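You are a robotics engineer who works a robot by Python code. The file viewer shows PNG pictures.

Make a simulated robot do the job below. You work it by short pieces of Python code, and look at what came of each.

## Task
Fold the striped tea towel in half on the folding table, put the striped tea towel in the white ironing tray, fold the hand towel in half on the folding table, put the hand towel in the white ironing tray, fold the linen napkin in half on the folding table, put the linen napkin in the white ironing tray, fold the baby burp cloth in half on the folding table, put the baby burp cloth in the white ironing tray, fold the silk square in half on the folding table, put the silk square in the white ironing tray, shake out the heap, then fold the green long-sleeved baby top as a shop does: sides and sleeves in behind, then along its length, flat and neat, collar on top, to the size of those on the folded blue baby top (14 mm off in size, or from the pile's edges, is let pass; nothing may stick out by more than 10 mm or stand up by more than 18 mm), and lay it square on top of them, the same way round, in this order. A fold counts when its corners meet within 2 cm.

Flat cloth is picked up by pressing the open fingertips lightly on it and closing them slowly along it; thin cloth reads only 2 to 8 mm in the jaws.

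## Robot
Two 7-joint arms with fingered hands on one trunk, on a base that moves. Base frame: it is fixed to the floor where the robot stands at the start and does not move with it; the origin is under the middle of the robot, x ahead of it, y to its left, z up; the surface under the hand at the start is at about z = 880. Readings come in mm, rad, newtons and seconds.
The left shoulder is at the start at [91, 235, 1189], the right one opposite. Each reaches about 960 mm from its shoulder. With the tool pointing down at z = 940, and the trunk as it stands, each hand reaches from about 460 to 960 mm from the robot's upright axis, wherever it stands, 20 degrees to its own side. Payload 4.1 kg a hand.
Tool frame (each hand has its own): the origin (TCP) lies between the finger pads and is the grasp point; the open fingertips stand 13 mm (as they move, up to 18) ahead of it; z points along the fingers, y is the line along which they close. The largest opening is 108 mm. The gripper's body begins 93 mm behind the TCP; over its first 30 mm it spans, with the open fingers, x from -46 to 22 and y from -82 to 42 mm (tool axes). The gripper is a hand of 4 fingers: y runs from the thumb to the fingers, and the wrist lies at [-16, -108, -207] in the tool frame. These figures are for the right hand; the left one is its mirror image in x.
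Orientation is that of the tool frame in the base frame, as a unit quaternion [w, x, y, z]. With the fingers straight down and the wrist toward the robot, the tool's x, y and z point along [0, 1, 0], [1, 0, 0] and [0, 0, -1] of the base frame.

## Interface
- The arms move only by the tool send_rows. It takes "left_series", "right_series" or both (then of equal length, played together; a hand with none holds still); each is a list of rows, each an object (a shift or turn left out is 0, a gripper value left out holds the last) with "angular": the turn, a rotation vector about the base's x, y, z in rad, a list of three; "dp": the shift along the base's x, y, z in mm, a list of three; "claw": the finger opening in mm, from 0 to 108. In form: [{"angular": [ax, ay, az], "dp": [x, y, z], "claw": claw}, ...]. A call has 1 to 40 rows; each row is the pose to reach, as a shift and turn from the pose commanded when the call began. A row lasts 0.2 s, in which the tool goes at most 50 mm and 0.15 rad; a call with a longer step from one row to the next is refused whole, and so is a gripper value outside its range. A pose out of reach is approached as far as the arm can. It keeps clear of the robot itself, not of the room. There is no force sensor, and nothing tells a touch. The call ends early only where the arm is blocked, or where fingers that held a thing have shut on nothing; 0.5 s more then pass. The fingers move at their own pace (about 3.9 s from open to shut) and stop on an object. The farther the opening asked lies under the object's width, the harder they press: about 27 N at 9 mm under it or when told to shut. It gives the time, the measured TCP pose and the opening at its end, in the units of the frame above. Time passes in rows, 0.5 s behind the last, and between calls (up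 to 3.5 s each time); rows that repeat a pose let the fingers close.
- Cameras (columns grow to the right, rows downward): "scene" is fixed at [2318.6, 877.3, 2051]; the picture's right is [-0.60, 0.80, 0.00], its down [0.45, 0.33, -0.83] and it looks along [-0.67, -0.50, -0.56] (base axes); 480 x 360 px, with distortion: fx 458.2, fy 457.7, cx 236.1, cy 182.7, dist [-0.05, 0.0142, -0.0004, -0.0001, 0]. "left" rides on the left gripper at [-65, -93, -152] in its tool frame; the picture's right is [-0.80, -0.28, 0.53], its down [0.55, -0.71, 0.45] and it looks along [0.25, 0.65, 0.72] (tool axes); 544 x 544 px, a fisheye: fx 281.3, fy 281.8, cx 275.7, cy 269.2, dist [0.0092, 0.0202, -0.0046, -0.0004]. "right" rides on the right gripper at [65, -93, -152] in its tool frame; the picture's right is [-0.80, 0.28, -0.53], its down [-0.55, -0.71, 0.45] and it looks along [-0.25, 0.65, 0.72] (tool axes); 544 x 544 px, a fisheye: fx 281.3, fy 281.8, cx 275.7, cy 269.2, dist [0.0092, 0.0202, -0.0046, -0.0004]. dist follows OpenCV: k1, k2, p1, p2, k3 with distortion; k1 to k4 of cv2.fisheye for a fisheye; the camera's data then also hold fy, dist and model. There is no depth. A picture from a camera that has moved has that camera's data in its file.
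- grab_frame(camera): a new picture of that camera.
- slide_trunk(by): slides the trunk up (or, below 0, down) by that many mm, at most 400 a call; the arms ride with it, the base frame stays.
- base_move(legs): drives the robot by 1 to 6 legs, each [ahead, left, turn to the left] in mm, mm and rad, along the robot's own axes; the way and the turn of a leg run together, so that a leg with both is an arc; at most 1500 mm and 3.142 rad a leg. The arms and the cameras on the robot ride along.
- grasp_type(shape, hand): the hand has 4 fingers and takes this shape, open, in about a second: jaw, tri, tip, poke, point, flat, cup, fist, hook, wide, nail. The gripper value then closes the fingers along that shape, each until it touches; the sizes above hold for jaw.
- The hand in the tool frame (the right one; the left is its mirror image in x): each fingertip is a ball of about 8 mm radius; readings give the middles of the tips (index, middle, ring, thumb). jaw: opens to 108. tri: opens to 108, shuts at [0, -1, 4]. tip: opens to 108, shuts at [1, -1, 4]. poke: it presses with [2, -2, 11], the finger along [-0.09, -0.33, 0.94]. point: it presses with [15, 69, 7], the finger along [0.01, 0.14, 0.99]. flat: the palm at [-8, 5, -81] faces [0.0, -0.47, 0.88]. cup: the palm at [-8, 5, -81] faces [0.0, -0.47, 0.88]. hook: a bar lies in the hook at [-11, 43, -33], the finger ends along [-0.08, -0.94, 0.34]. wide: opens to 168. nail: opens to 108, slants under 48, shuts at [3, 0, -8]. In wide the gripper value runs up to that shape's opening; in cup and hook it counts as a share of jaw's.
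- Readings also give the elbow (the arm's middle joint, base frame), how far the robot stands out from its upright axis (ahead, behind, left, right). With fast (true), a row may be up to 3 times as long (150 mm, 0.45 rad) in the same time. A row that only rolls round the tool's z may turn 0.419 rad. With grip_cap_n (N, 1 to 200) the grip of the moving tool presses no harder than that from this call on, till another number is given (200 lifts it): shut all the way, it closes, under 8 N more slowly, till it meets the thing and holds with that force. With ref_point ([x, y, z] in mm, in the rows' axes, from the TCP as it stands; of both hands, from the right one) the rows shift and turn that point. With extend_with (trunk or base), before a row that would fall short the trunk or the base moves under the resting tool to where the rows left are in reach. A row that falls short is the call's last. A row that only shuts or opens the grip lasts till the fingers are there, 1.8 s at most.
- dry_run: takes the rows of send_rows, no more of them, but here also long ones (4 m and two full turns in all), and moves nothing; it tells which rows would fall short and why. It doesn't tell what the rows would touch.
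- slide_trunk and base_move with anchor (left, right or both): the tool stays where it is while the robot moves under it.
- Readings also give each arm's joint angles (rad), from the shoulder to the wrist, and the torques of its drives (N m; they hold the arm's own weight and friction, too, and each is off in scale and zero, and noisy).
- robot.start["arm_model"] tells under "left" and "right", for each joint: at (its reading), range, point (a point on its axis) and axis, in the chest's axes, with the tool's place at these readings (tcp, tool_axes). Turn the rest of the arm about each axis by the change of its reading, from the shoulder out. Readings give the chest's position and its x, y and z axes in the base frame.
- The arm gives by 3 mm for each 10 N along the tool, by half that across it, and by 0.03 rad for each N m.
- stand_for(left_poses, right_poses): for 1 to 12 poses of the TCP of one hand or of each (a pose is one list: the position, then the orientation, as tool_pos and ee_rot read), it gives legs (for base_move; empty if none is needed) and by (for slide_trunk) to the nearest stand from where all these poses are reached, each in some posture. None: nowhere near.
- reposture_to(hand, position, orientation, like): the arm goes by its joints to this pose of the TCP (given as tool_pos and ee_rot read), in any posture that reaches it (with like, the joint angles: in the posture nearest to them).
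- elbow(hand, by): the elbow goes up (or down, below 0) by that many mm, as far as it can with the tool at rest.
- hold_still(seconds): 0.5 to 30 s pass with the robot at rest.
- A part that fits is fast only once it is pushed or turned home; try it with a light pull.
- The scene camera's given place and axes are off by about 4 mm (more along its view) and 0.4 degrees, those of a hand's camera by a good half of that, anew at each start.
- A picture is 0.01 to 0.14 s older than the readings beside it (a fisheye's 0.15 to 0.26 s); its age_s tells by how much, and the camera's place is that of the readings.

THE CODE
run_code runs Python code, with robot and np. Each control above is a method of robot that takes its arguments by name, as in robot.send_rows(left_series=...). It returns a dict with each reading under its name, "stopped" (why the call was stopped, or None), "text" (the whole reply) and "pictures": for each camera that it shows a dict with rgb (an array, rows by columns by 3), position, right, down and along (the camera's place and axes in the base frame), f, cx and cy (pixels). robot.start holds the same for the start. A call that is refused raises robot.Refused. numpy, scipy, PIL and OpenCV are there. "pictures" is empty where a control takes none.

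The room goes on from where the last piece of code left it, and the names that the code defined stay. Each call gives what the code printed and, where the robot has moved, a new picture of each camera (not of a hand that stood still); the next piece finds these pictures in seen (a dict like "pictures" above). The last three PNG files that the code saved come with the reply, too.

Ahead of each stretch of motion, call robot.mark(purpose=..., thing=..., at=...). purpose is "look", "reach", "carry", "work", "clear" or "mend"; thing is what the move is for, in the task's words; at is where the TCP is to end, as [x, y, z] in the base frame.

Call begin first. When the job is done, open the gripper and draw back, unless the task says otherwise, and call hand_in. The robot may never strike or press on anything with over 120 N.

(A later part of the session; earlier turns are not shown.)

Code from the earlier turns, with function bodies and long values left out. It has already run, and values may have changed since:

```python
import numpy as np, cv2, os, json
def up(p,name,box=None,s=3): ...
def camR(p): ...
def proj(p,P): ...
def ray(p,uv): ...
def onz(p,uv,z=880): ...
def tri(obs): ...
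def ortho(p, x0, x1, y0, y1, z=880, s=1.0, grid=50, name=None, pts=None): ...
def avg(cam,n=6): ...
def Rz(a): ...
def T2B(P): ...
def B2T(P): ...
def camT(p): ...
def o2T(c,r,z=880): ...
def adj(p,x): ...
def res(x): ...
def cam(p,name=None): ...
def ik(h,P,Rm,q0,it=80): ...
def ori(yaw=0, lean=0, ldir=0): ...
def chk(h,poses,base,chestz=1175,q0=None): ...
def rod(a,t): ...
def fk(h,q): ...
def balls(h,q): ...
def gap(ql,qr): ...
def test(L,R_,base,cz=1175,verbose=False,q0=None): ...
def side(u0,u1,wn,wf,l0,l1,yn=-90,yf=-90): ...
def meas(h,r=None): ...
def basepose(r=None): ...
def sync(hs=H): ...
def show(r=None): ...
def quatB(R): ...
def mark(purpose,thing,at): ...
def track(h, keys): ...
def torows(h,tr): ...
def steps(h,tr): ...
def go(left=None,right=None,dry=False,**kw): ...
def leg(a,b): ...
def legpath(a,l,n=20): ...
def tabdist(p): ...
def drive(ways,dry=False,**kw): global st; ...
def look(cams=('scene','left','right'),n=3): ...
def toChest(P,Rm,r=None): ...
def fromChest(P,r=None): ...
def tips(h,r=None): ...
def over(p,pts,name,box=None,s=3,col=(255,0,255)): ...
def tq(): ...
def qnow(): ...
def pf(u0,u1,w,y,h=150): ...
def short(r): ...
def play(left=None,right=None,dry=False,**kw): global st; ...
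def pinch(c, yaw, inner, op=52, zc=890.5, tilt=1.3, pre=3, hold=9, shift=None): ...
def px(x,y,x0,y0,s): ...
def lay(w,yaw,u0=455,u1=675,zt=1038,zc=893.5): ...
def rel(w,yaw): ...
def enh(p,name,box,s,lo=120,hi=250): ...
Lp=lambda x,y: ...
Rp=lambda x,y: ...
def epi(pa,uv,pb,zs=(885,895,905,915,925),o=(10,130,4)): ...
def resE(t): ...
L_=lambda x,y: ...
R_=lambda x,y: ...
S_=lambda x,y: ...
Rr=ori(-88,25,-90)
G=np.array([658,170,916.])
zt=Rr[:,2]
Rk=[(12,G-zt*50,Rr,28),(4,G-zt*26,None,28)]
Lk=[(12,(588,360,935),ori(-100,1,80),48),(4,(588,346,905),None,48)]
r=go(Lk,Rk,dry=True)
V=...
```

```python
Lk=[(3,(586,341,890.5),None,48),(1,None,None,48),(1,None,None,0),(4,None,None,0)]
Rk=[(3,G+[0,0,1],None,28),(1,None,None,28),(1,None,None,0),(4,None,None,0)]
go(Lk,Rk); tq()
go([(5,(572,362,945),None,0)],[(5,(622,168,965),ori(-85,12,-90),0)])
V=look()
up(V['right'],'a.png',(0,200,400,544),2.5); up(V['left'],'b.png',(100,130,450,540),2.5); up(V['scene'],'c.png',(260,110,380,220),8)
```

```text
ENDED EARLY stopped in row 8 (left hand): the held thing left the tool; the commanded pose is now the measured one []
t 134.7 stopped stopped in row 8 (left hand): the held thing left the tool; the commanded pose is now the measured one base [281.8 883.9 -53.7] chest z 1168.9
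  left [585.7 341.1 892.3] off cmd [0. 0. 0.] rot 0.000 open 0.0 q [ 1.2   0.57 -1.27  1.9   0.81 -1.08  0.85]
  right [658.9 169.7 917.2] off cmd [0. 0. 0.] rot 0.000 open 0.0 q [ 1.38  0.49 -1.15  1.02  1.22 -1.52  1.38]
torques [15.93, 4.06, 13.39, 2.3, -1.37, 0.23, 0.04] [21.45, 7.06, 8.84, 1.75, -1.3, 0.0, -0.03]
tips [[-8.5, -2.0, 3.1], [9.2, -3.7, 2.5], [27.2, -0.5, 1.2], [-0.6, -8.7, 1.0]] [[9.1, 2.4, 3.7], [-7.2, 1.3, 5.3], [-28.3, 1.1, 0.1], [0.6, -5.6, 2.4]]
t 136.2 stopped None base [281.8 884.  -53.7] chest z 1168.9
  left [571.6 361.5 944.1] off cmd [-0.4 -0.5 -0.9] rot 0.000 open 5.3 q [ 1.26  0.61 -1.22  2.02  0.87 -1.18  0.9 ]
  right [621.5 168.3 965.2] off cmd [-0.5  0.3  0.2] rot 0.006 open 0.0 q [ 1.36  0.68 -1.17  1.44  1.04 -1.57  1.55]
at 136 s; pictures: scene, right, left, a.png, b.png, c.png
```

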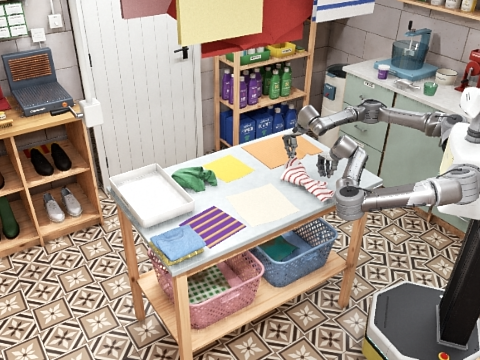

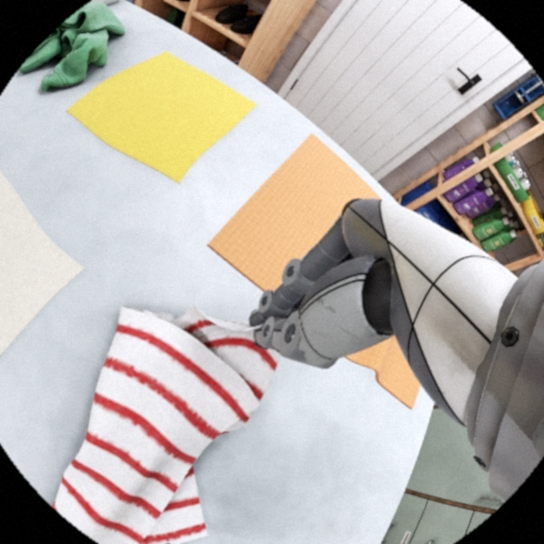

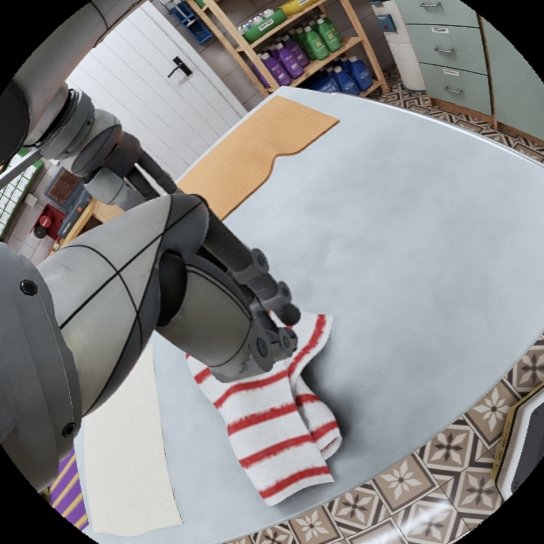

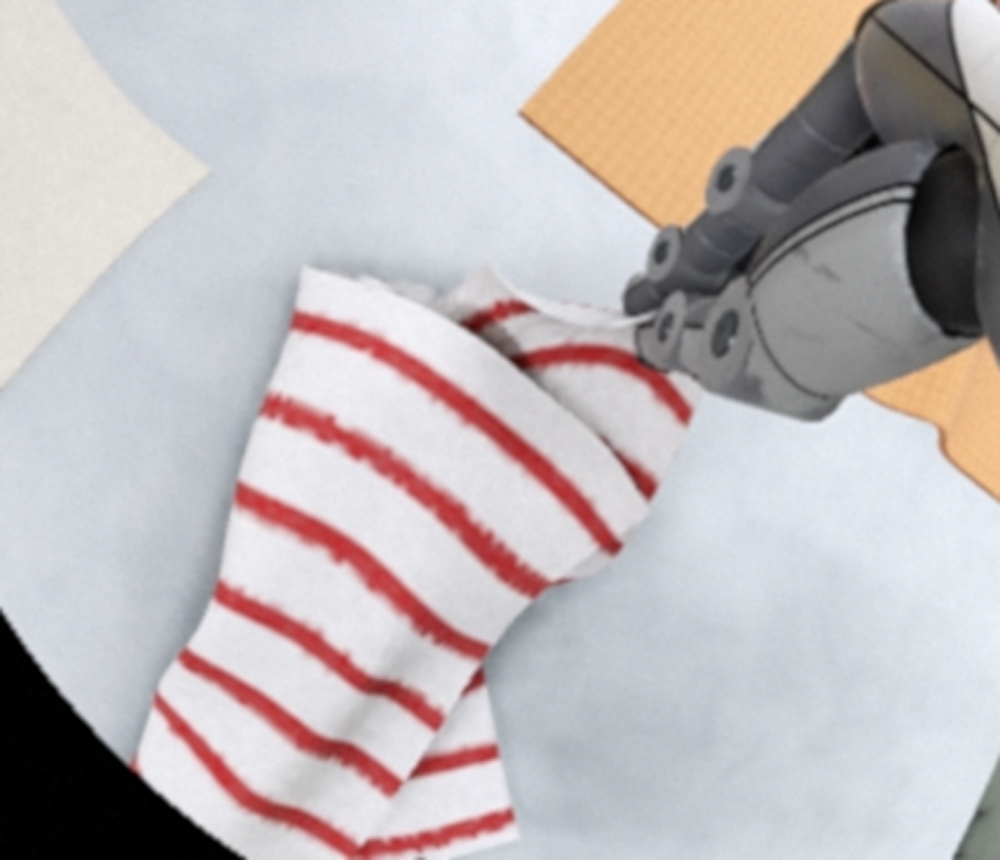

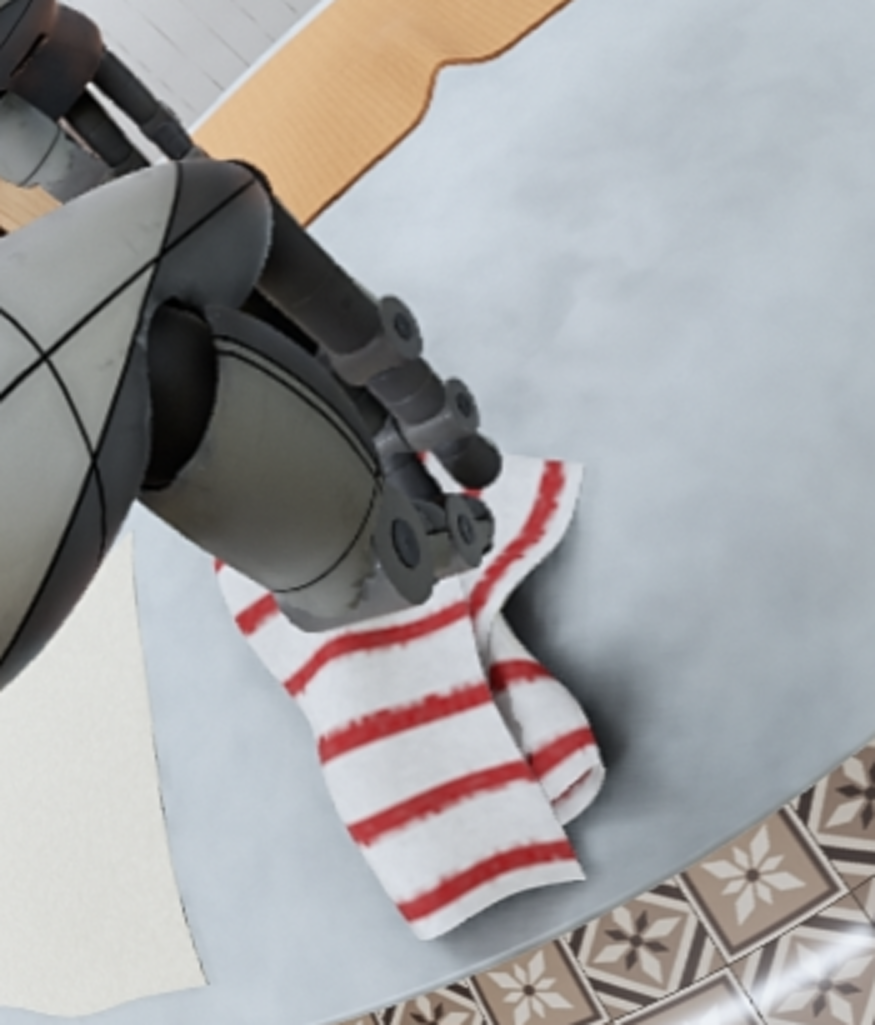

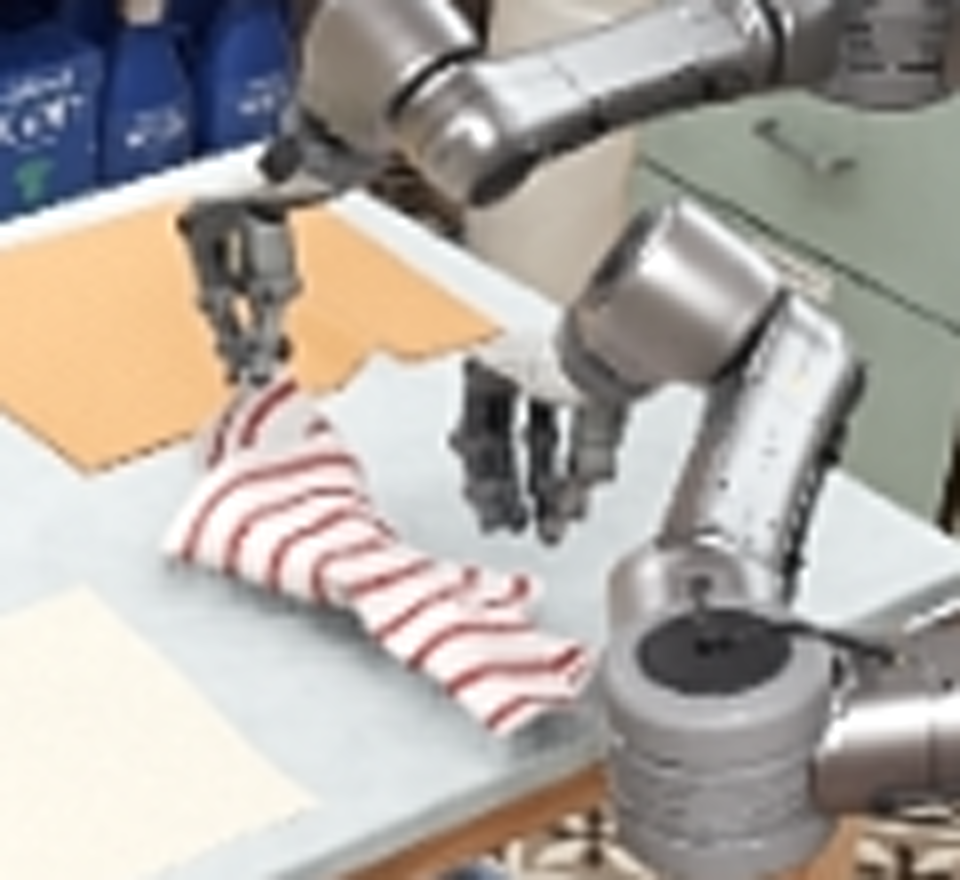

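```python
mark('mend','striped tea towel',(520,190,1060))
Lk=[(8,(530,420,975),ori(-130),54)]
Rk=[(8,(520,190,1060),ori(-50),0)]
r=go(Lk,Rk,dry=True)
if 'every row' in r['text']:
    go(Lk,Rk); V=look()
    up(V['right'],'a.png',None,2); up(V['left'],'b.png',None,2); up(V['scene'],'c.png',(260,110,380,220),8)
```

```text
steps {'left': (np.float64(9.7), np.float64(0.065)), 'right': (np.float64(17.6), np.float64(0.081))} rows 8
every row is in reach
left fingertips at the last pose, as now bent (base frame): [[628.0, 236.0, 969.0], [639.0, 220.0, 970.0], [647.0, 204.0, 973.0], [649.0, 238.0, 972.0]]
right fingertips at the last pose, as now bent (base frame): [[562.0, 18.0, 1056.0], [547.0, 11.0, 1055.0], [527.0, 4.0, 1060.0], [552.0, 21.0, 1057.0]]
t 138.6 stopped None base [281.8 883.9 -53.7] chest z 1168.9
  left [529.4 418.9 974.2] off cmd [-0.6 -1.1 -0.8] rot 0.003 open 50.3 q [ 1.34  0.7  -1.19  2.14  1.25 -1.02  0.42]
  right [ 519.9  190.3 1060.1] off cmd [-0.1  0.3  0.1] rot 0.003 open 0.0 q [ 1.3   1.11 -1.05  1.97  1.08 -1.36  1.1 ]
at 139 s; pictures: scene, right, left, a.png, b.png, c.png
```

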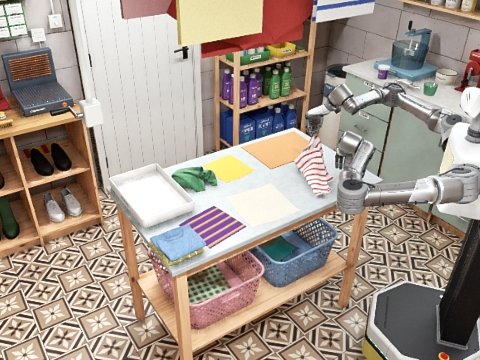

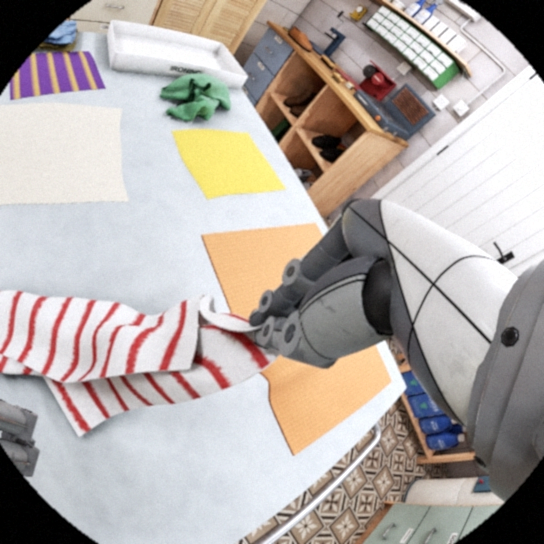

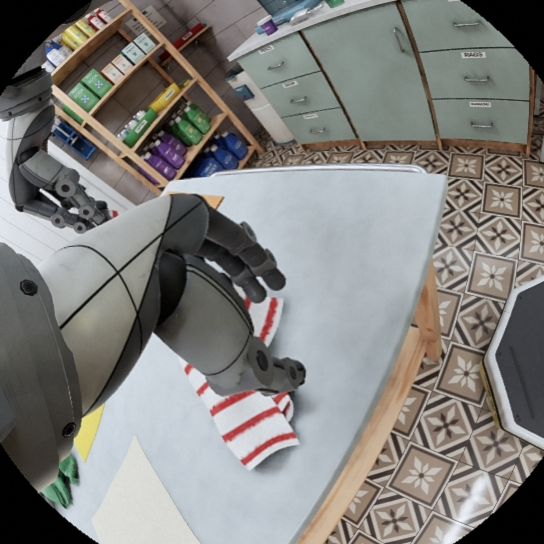

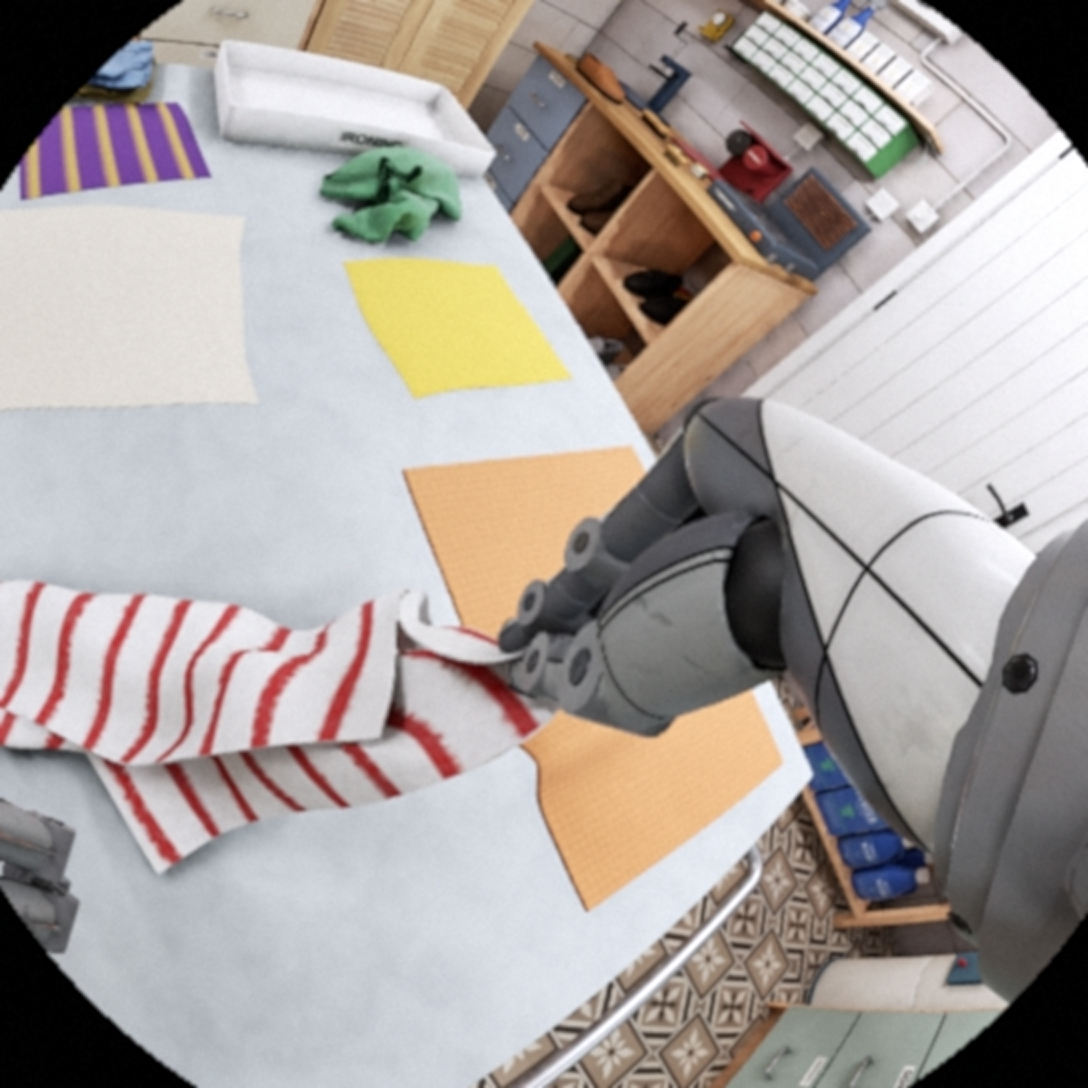

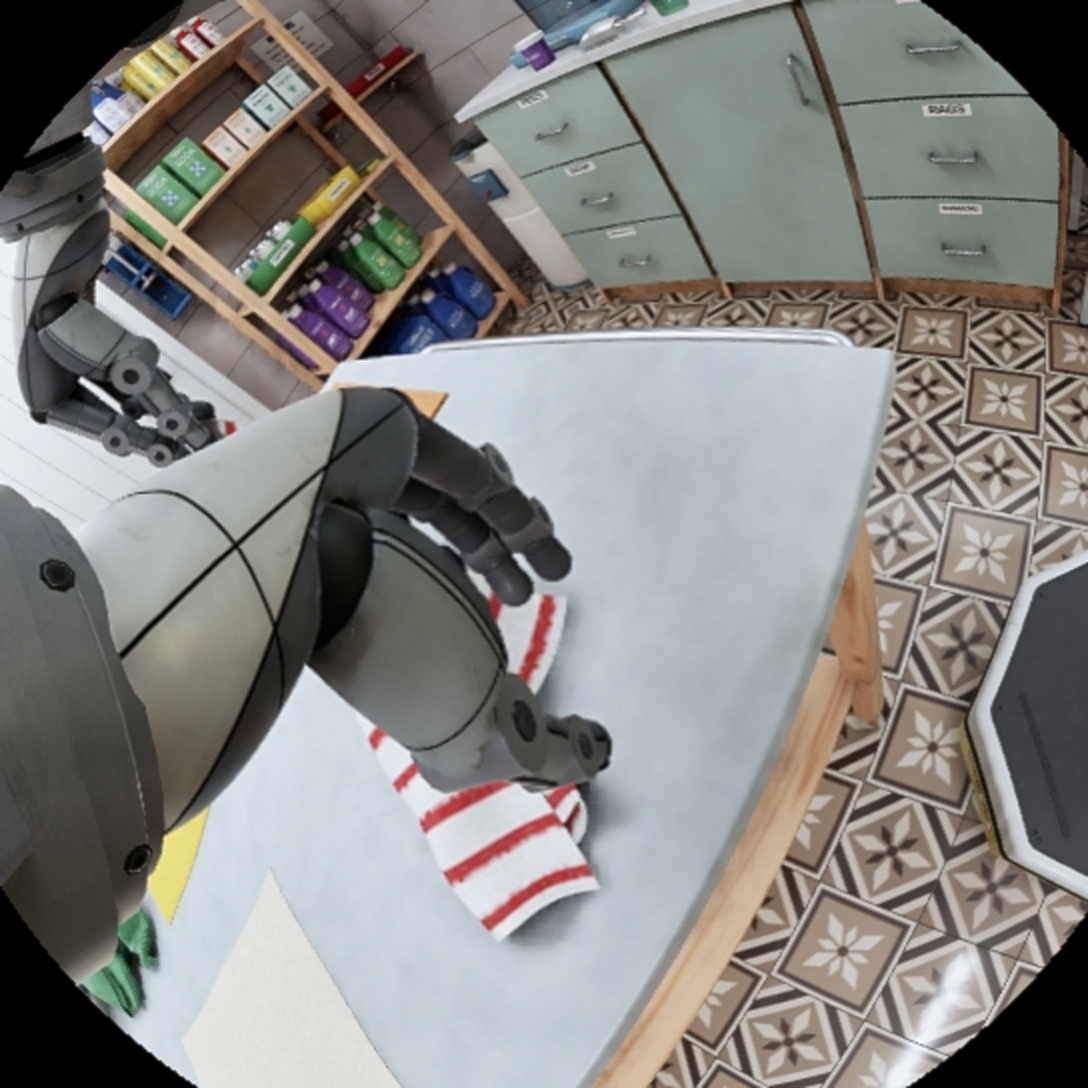

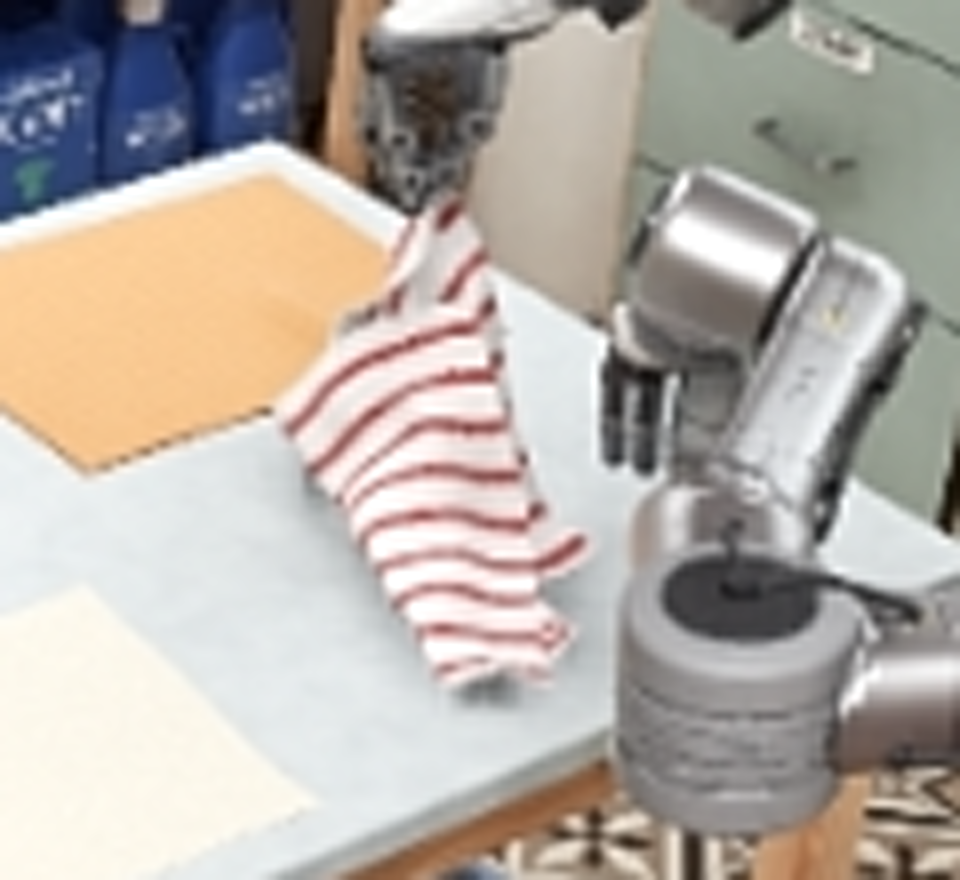

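```python
ortho(V['left'],440,660,260,480,z=884,s=3.5,grid=20,name='a.png')
ortho(V['right'],440,660,260,480,z=884,s=3.5,grid=20,name='b.png')
L_=lambda x,y:(V['left'],px(x,y,0,0,2)); R_=lambda x,y:(V['right'],px(x,y,0,0,2)); S_=lambda x,y:(V['scene'],px(x,y,260,110,8))
for nm,o in(('BL',[L_(567,597),R_(160,877)]),('s1',[L_(548,596),R_(174,860)]),('s2',[L_(497,597),R_(215,834)]),('s1 end',[L_(548,596),S_(583,540)])):
    X,e=tri(o); print(nm,X.round(),e)
```

```text
BL [494. 343. 889.] [0.8, 0.8]
s1 [498. 333. 892.] [0.4, 0.4]
s2 [507. 307. 900.] [2.8, 2.8]
s1 end [496. 332. 886.] [3.2, 3.2]
at 139 s; pictures: a.png, b.png
```

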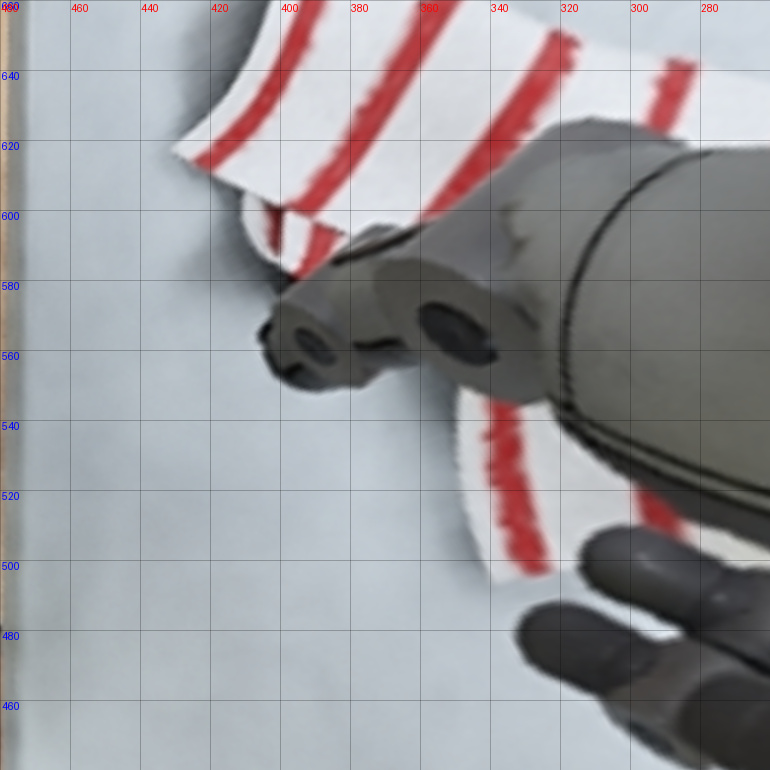

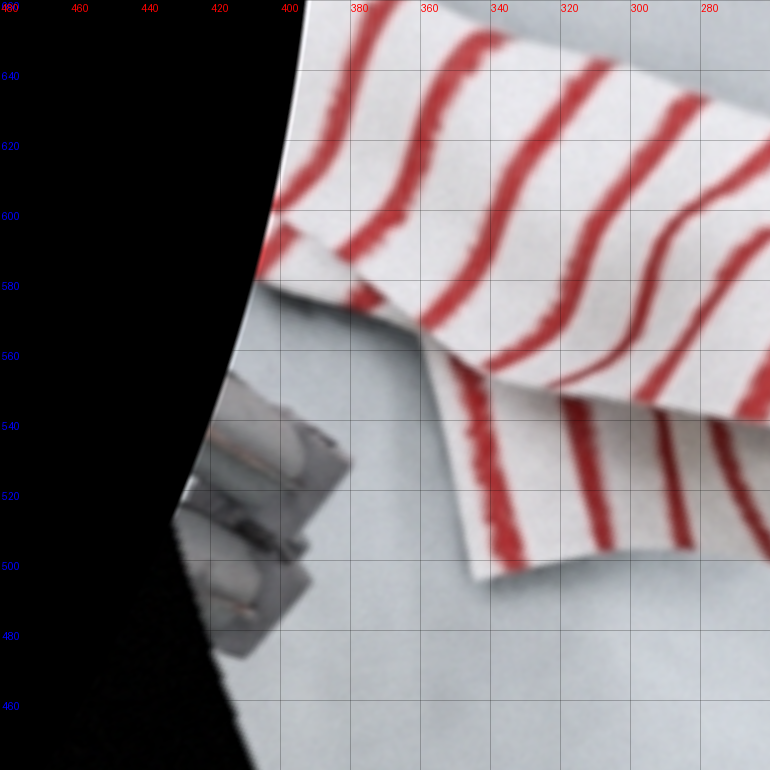

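```python
Rl=ori(183,28,183)
mark('mend','striped tea towel',(510,314,899))
Lk=[(5,(480,370,950),ori(-160,12,183),36),(6,(478,316,906),Rl,28)]
Rk=[(8,(520,184,1068),ori(0,10,-90),0)]
r=go(Lk,Rk,dry=True)
if 'every row' in r['text']:
    go(Lk,Rk); print(tips('left').round()); V=look()
    over(V['right'],list(tips('left')),'a.png',(0,150,400,544),2.5); up(V['left'],'b.png',(140,200,420,480),3.5)
```

```text
steps {'left': (np.float64(18.2), np.float64(0.113)), 'right': (np.float64(1.2), np.float64(0.111))} rows 11
every row is in reach
left fingertips at the last pose, as now bent (base frame): [[528.0, 164.0, 885.0], [523.0, 146.0, 886.0], [516.0, 129.0, 889.0], [584.0, 136.0, 919.0]]
right fingertips at the last pose, as now bent (base frame): [[556.0, 18.0, 1066.0], [550.0, 3.0, 1062.0], [543.0, -17.0, 1063.0], [546.0, 13.0, 1065.0]]
t 141.8 stopped None base [281.8 883.9 -53.7] chest z 1169.5
  left [477.6 315.4 905.5] off cmd [-0.4 -0.6 -0.5] rot 0.004 open 28.7 q [ 1.59  0.13 -1.35  1.34  1.66 -1.36 -0.65]
  right [ 519.8  184.5 1068.1] off cmd [-0.2  0.5  0.1] rot 0.002 open 0.0 q [ 1.27  1.07 -0.87  1.57  1.83 -1.24 -0.12]
[[460. 324. 892.]
 [461. 305. 892.]
 [459. 287. 895.]
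 [498. 315. 913.]]
at 142 s; pictures: scene, right, left, a.png, b.png
```

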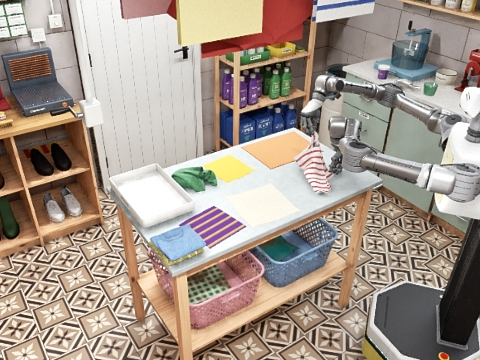

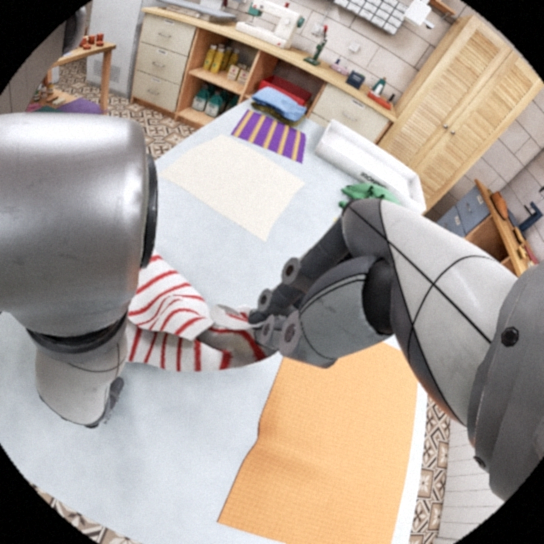

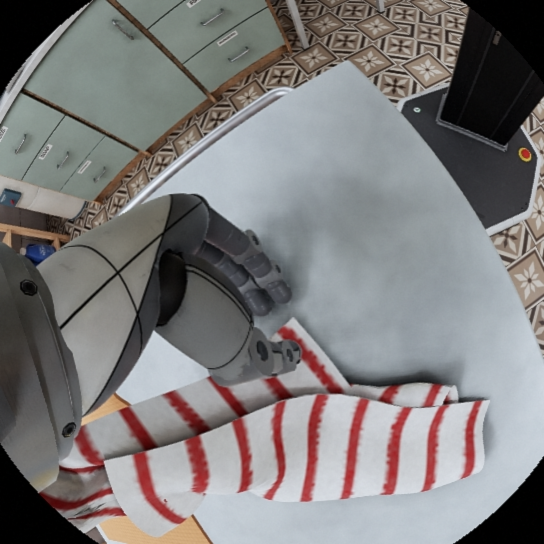

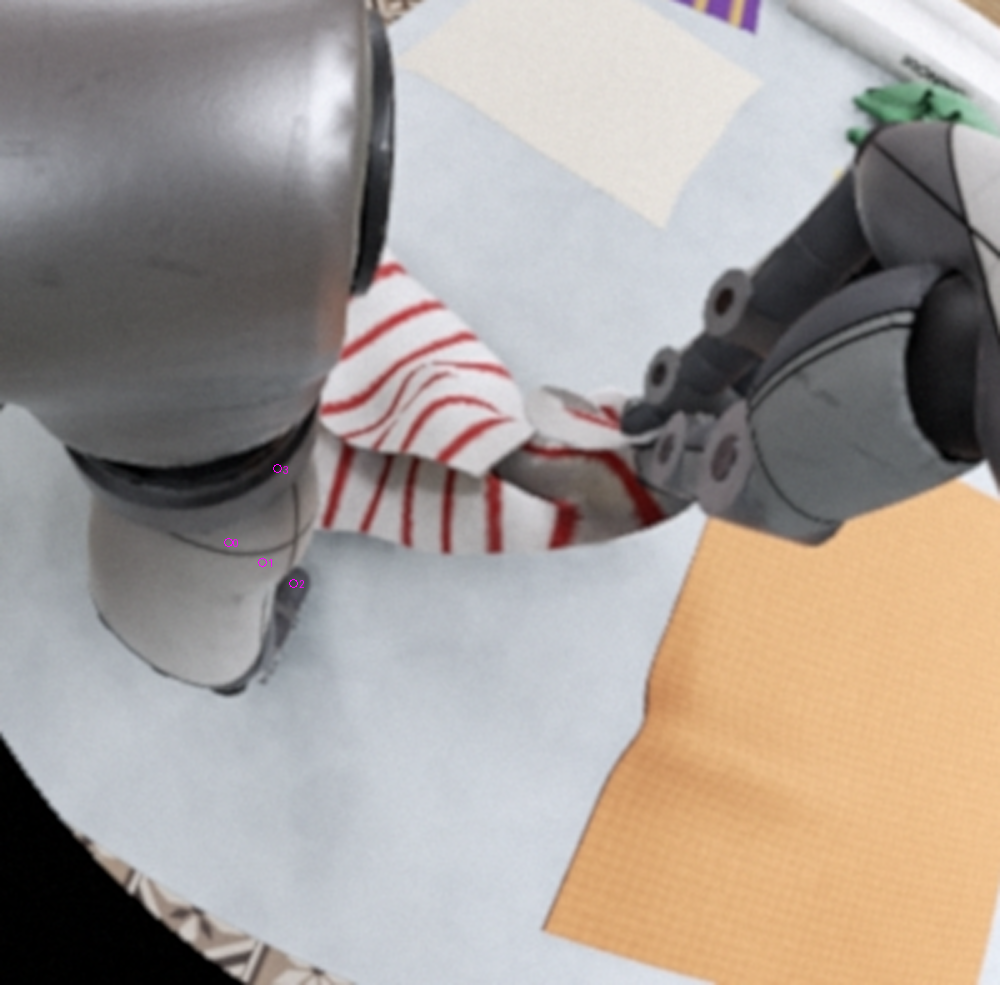

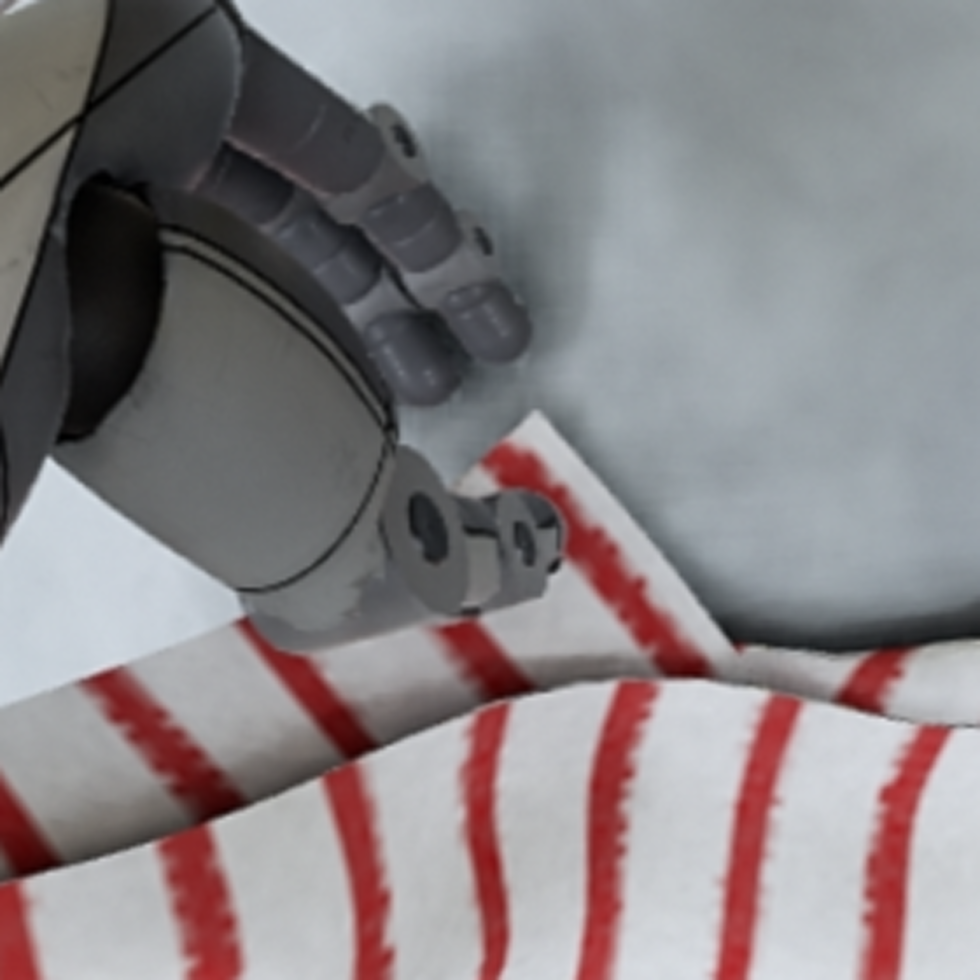

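```python
L_=lambda x,y:(V['left'],px(x,y,140,200,3.5)); R_=lambda x,y:(V['right'],px(x,y,0,150,2.5))
for z in(884,890,896): print(z,onz(*L_(535,410),z).round(),onz(*L_(497,452),z).round(),onz(*R_(327,527),z).round())
print(tri([L_(250,620),R_(368,530)]),tri([L_(100,678),R_(408,545)]),tri([L_(250,620),R_(327,527)]))
```

```text
884 [475. 320. 884.] [479. 308. 884.] [493. 288. 884.]
890 [475. 321. 890.] [479. 310. 890.] [491. 287. 890.]
896 [476. 323. 896.] [479. 312. 896.] [490. 286. 896.]
(array([489.83383299, 263.69007341, 929.62602365]), [1.7, 1.7]) (array([487.7637835 , 243.83790287, 952.82309749]), [1.2, 1.2]) (array([484.6010387 , 275.88653752, 943.65042353]), [3.4, 3.4])
at 142 s; pictures: none, as the robot has not moved
```

```python
Lk=[(2,(476,298,903.5),None,26),(3,(506,297,903.5),None,24),(1,(505,297,903),None,0),(4,(498,297,899),None,0),(3,None,None,0)]
go(Lk,None); tq()
V=look(('left',),1); up(V['left'],'b.png',(140,200,420,480),3.5)
```

```text
t 145.7 stopped None base [281.8 883.9 -53.7] chest z 1175.4
  left [498.1 296.3 898.1] off cmd [ 0.1 -0.7 -0.9] rot 0.006 open 0.0 q [ 1.58  0.1  -1.36  1.22  1.66 -1.36 -0.75]
  right [ 519.4  184.  1067.9] off cmd [-0.6  0.  -0.1] rot 0.004 open 0.0 q [ 1.26  1.07 -0.87  1.58  1.83 -1.23 -0.13]
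torques [17.27, 5.21, 12.68, -1.83, -0.68, -0.02, -0.11] [16.63, 7.68, 12.41, 0.44, -0.47, 0.57, -0.03]
tips [[-10.8, 2.5, 4.8], [10.0, -9.5, 0.2], [27.2, 0.0, -0.5], [-2.1, -0.6, 1.4]] [[9.9, 1.7, 3.5], [-7.6, 2.1, 5.1], [-28.3, 1.1, 0.1], [1.9, -5.4, 2.4]]
at 146 s; pictures: scene, left, b.png
```

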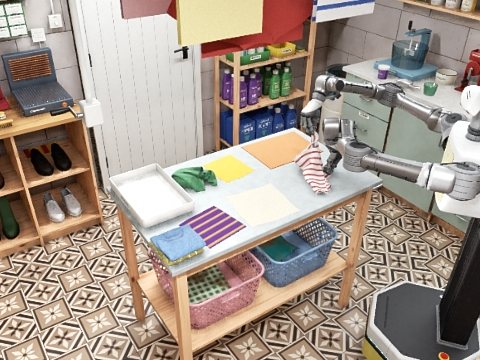

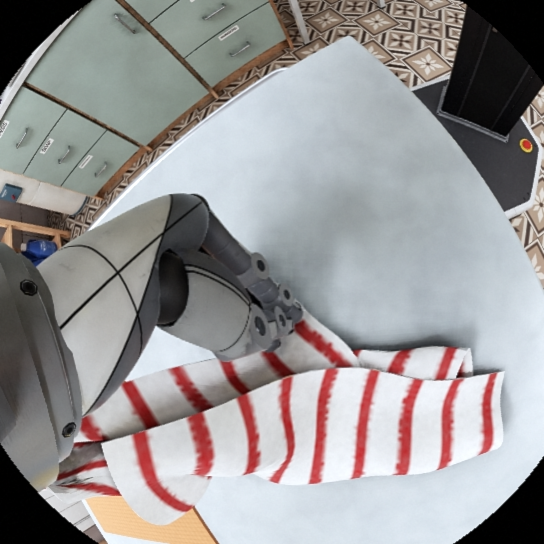

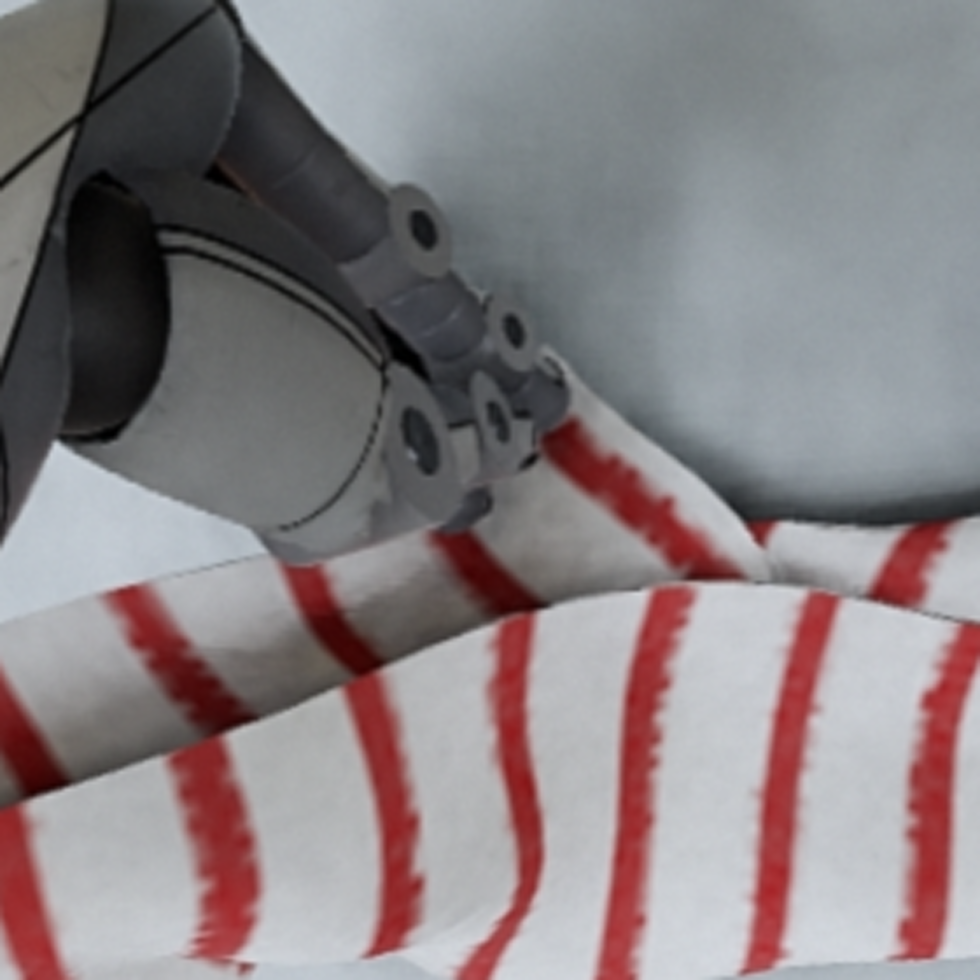

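```python
Lk=[(6,(523,303,898),ori(186,7,186),44),(2,None,None,44),(2,(523,303,890.5),ori(186,1,6),44),(1,None,None,44),(1,None,None,0),(4,None,None,0)]
go(Lk,None); tq()
V=look(('left',),1); up(V['left'],'b.png',(140,200,420,480),3.5)
```

```text
t 151.9 stopped None base [281.8 884.  -53.7] chest z 1175.5
  left [522.4 302.2 893. ] off cmd [-0.6 -0.8  2.5] rot 0.004 open 14.5 q [ 1.36  0.27 -1.11  1.24  1.85 -1.25 -0.99]
  right [ 518.9  184.4 1067.7] off cmd [-1.1  0.4 -0.3] rot 0.005 open 0.0 q [ 1.26  1.07 -0.87  1.58  1.83 -1.23 -0.13]
torques [16.03, 3.82, 8.4, 0.86, -0.36, -0.23, -0.05] [17.26, 7.79, 12.96, 0.0, -0.92, 0.69, 0.0]
tips [[-9.3, 12.9, 4.2], [9.9, 15.7, 1.7], [27.8, 16.5, 1.0], [-2.3, 0.1, -2.1]] [[9.9, 1.7, 3.5], [-7.6, 2.1, 5.1], [-28.3, 1.1, 0.1], [1.9, -5.4, 2.4]]
at 152 s; pictures: scene, left, b.png
```

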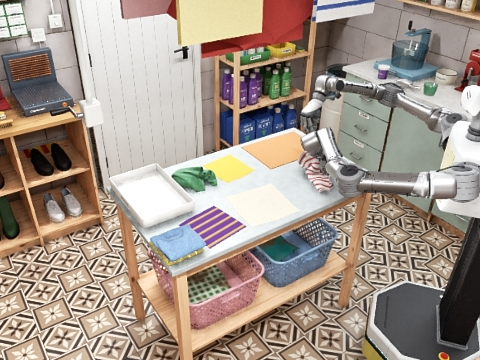

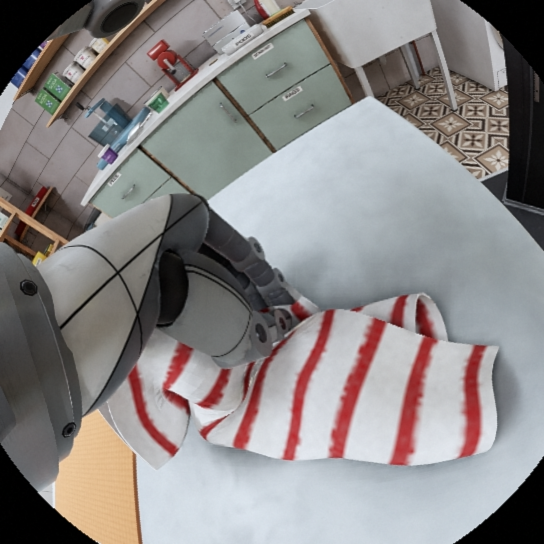

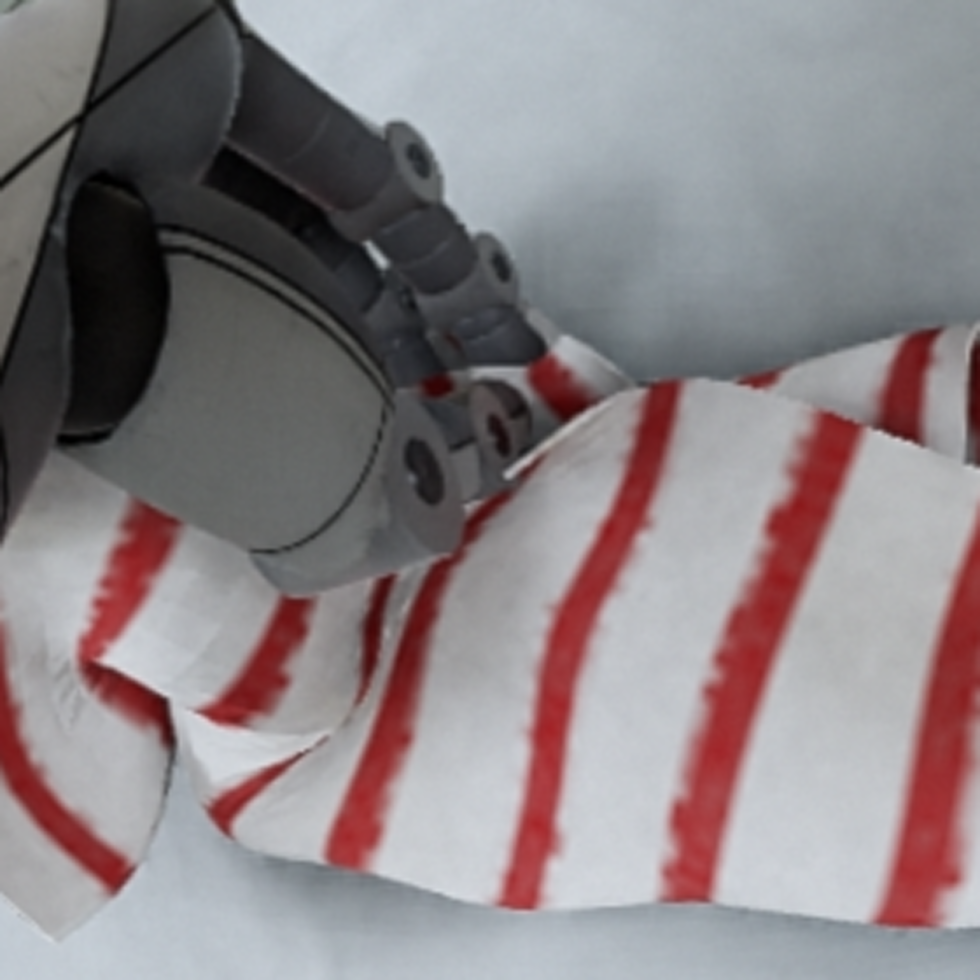

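```python
mark('mend','striped tea towel',(520,400,1075))
go([(3,(518,310,930),ori(183),0),(7,(515,398,1075),ori(180),0)],[(10,(518,190,1080),ori(0),0)]); tq()
V=look()
up(V['right'],'a.png',(0,100,400,500),2.5); up(V['left'],'b.png',(60,200,460,540),2.5); up(V['scene'],'c.png',(260,100,380,210),8)
```

```text
t 155.2 stopped None base [281.8 884.  -53.7] chest z 1174.3
  left [ 515.3  396.7 1075.3] off cmd [ 0.3 -1.3  0.3] rot 0.006 open 4.6 q [ 1.53  0.52 -0.98  1.67  2.06 -1.38 -0.73]
  right [ 516.8  193.3 1080.3] off cmd [-1.2  3.3  0.3] rot 0.007 open 0.0 q [ 1.28  1.12 -0.89  1.75  1.67 -1.18 -0.04]
torques [17.78, 4.74, 13.74, 2.09, 2.1, -0.74, 0.17] [15.87, 9.6, 11.37, -5.05, -3.37, 0.34, -0.46]
tips [[-16.1, 11.0, 4.9], [8.6, 16.0, 3.2], [28.9, 10.8, 2.4], [-2.5, 1.1, 0.3]] [[10.2, 2.0, 4.3], [-7.6, 2.1, 5.1], [-28.3, 1.1, 0.1], [2.4, -4.4, 2.8]]
at 156 s; pictures: scene, right, left, a.png, b.png, c.png
```

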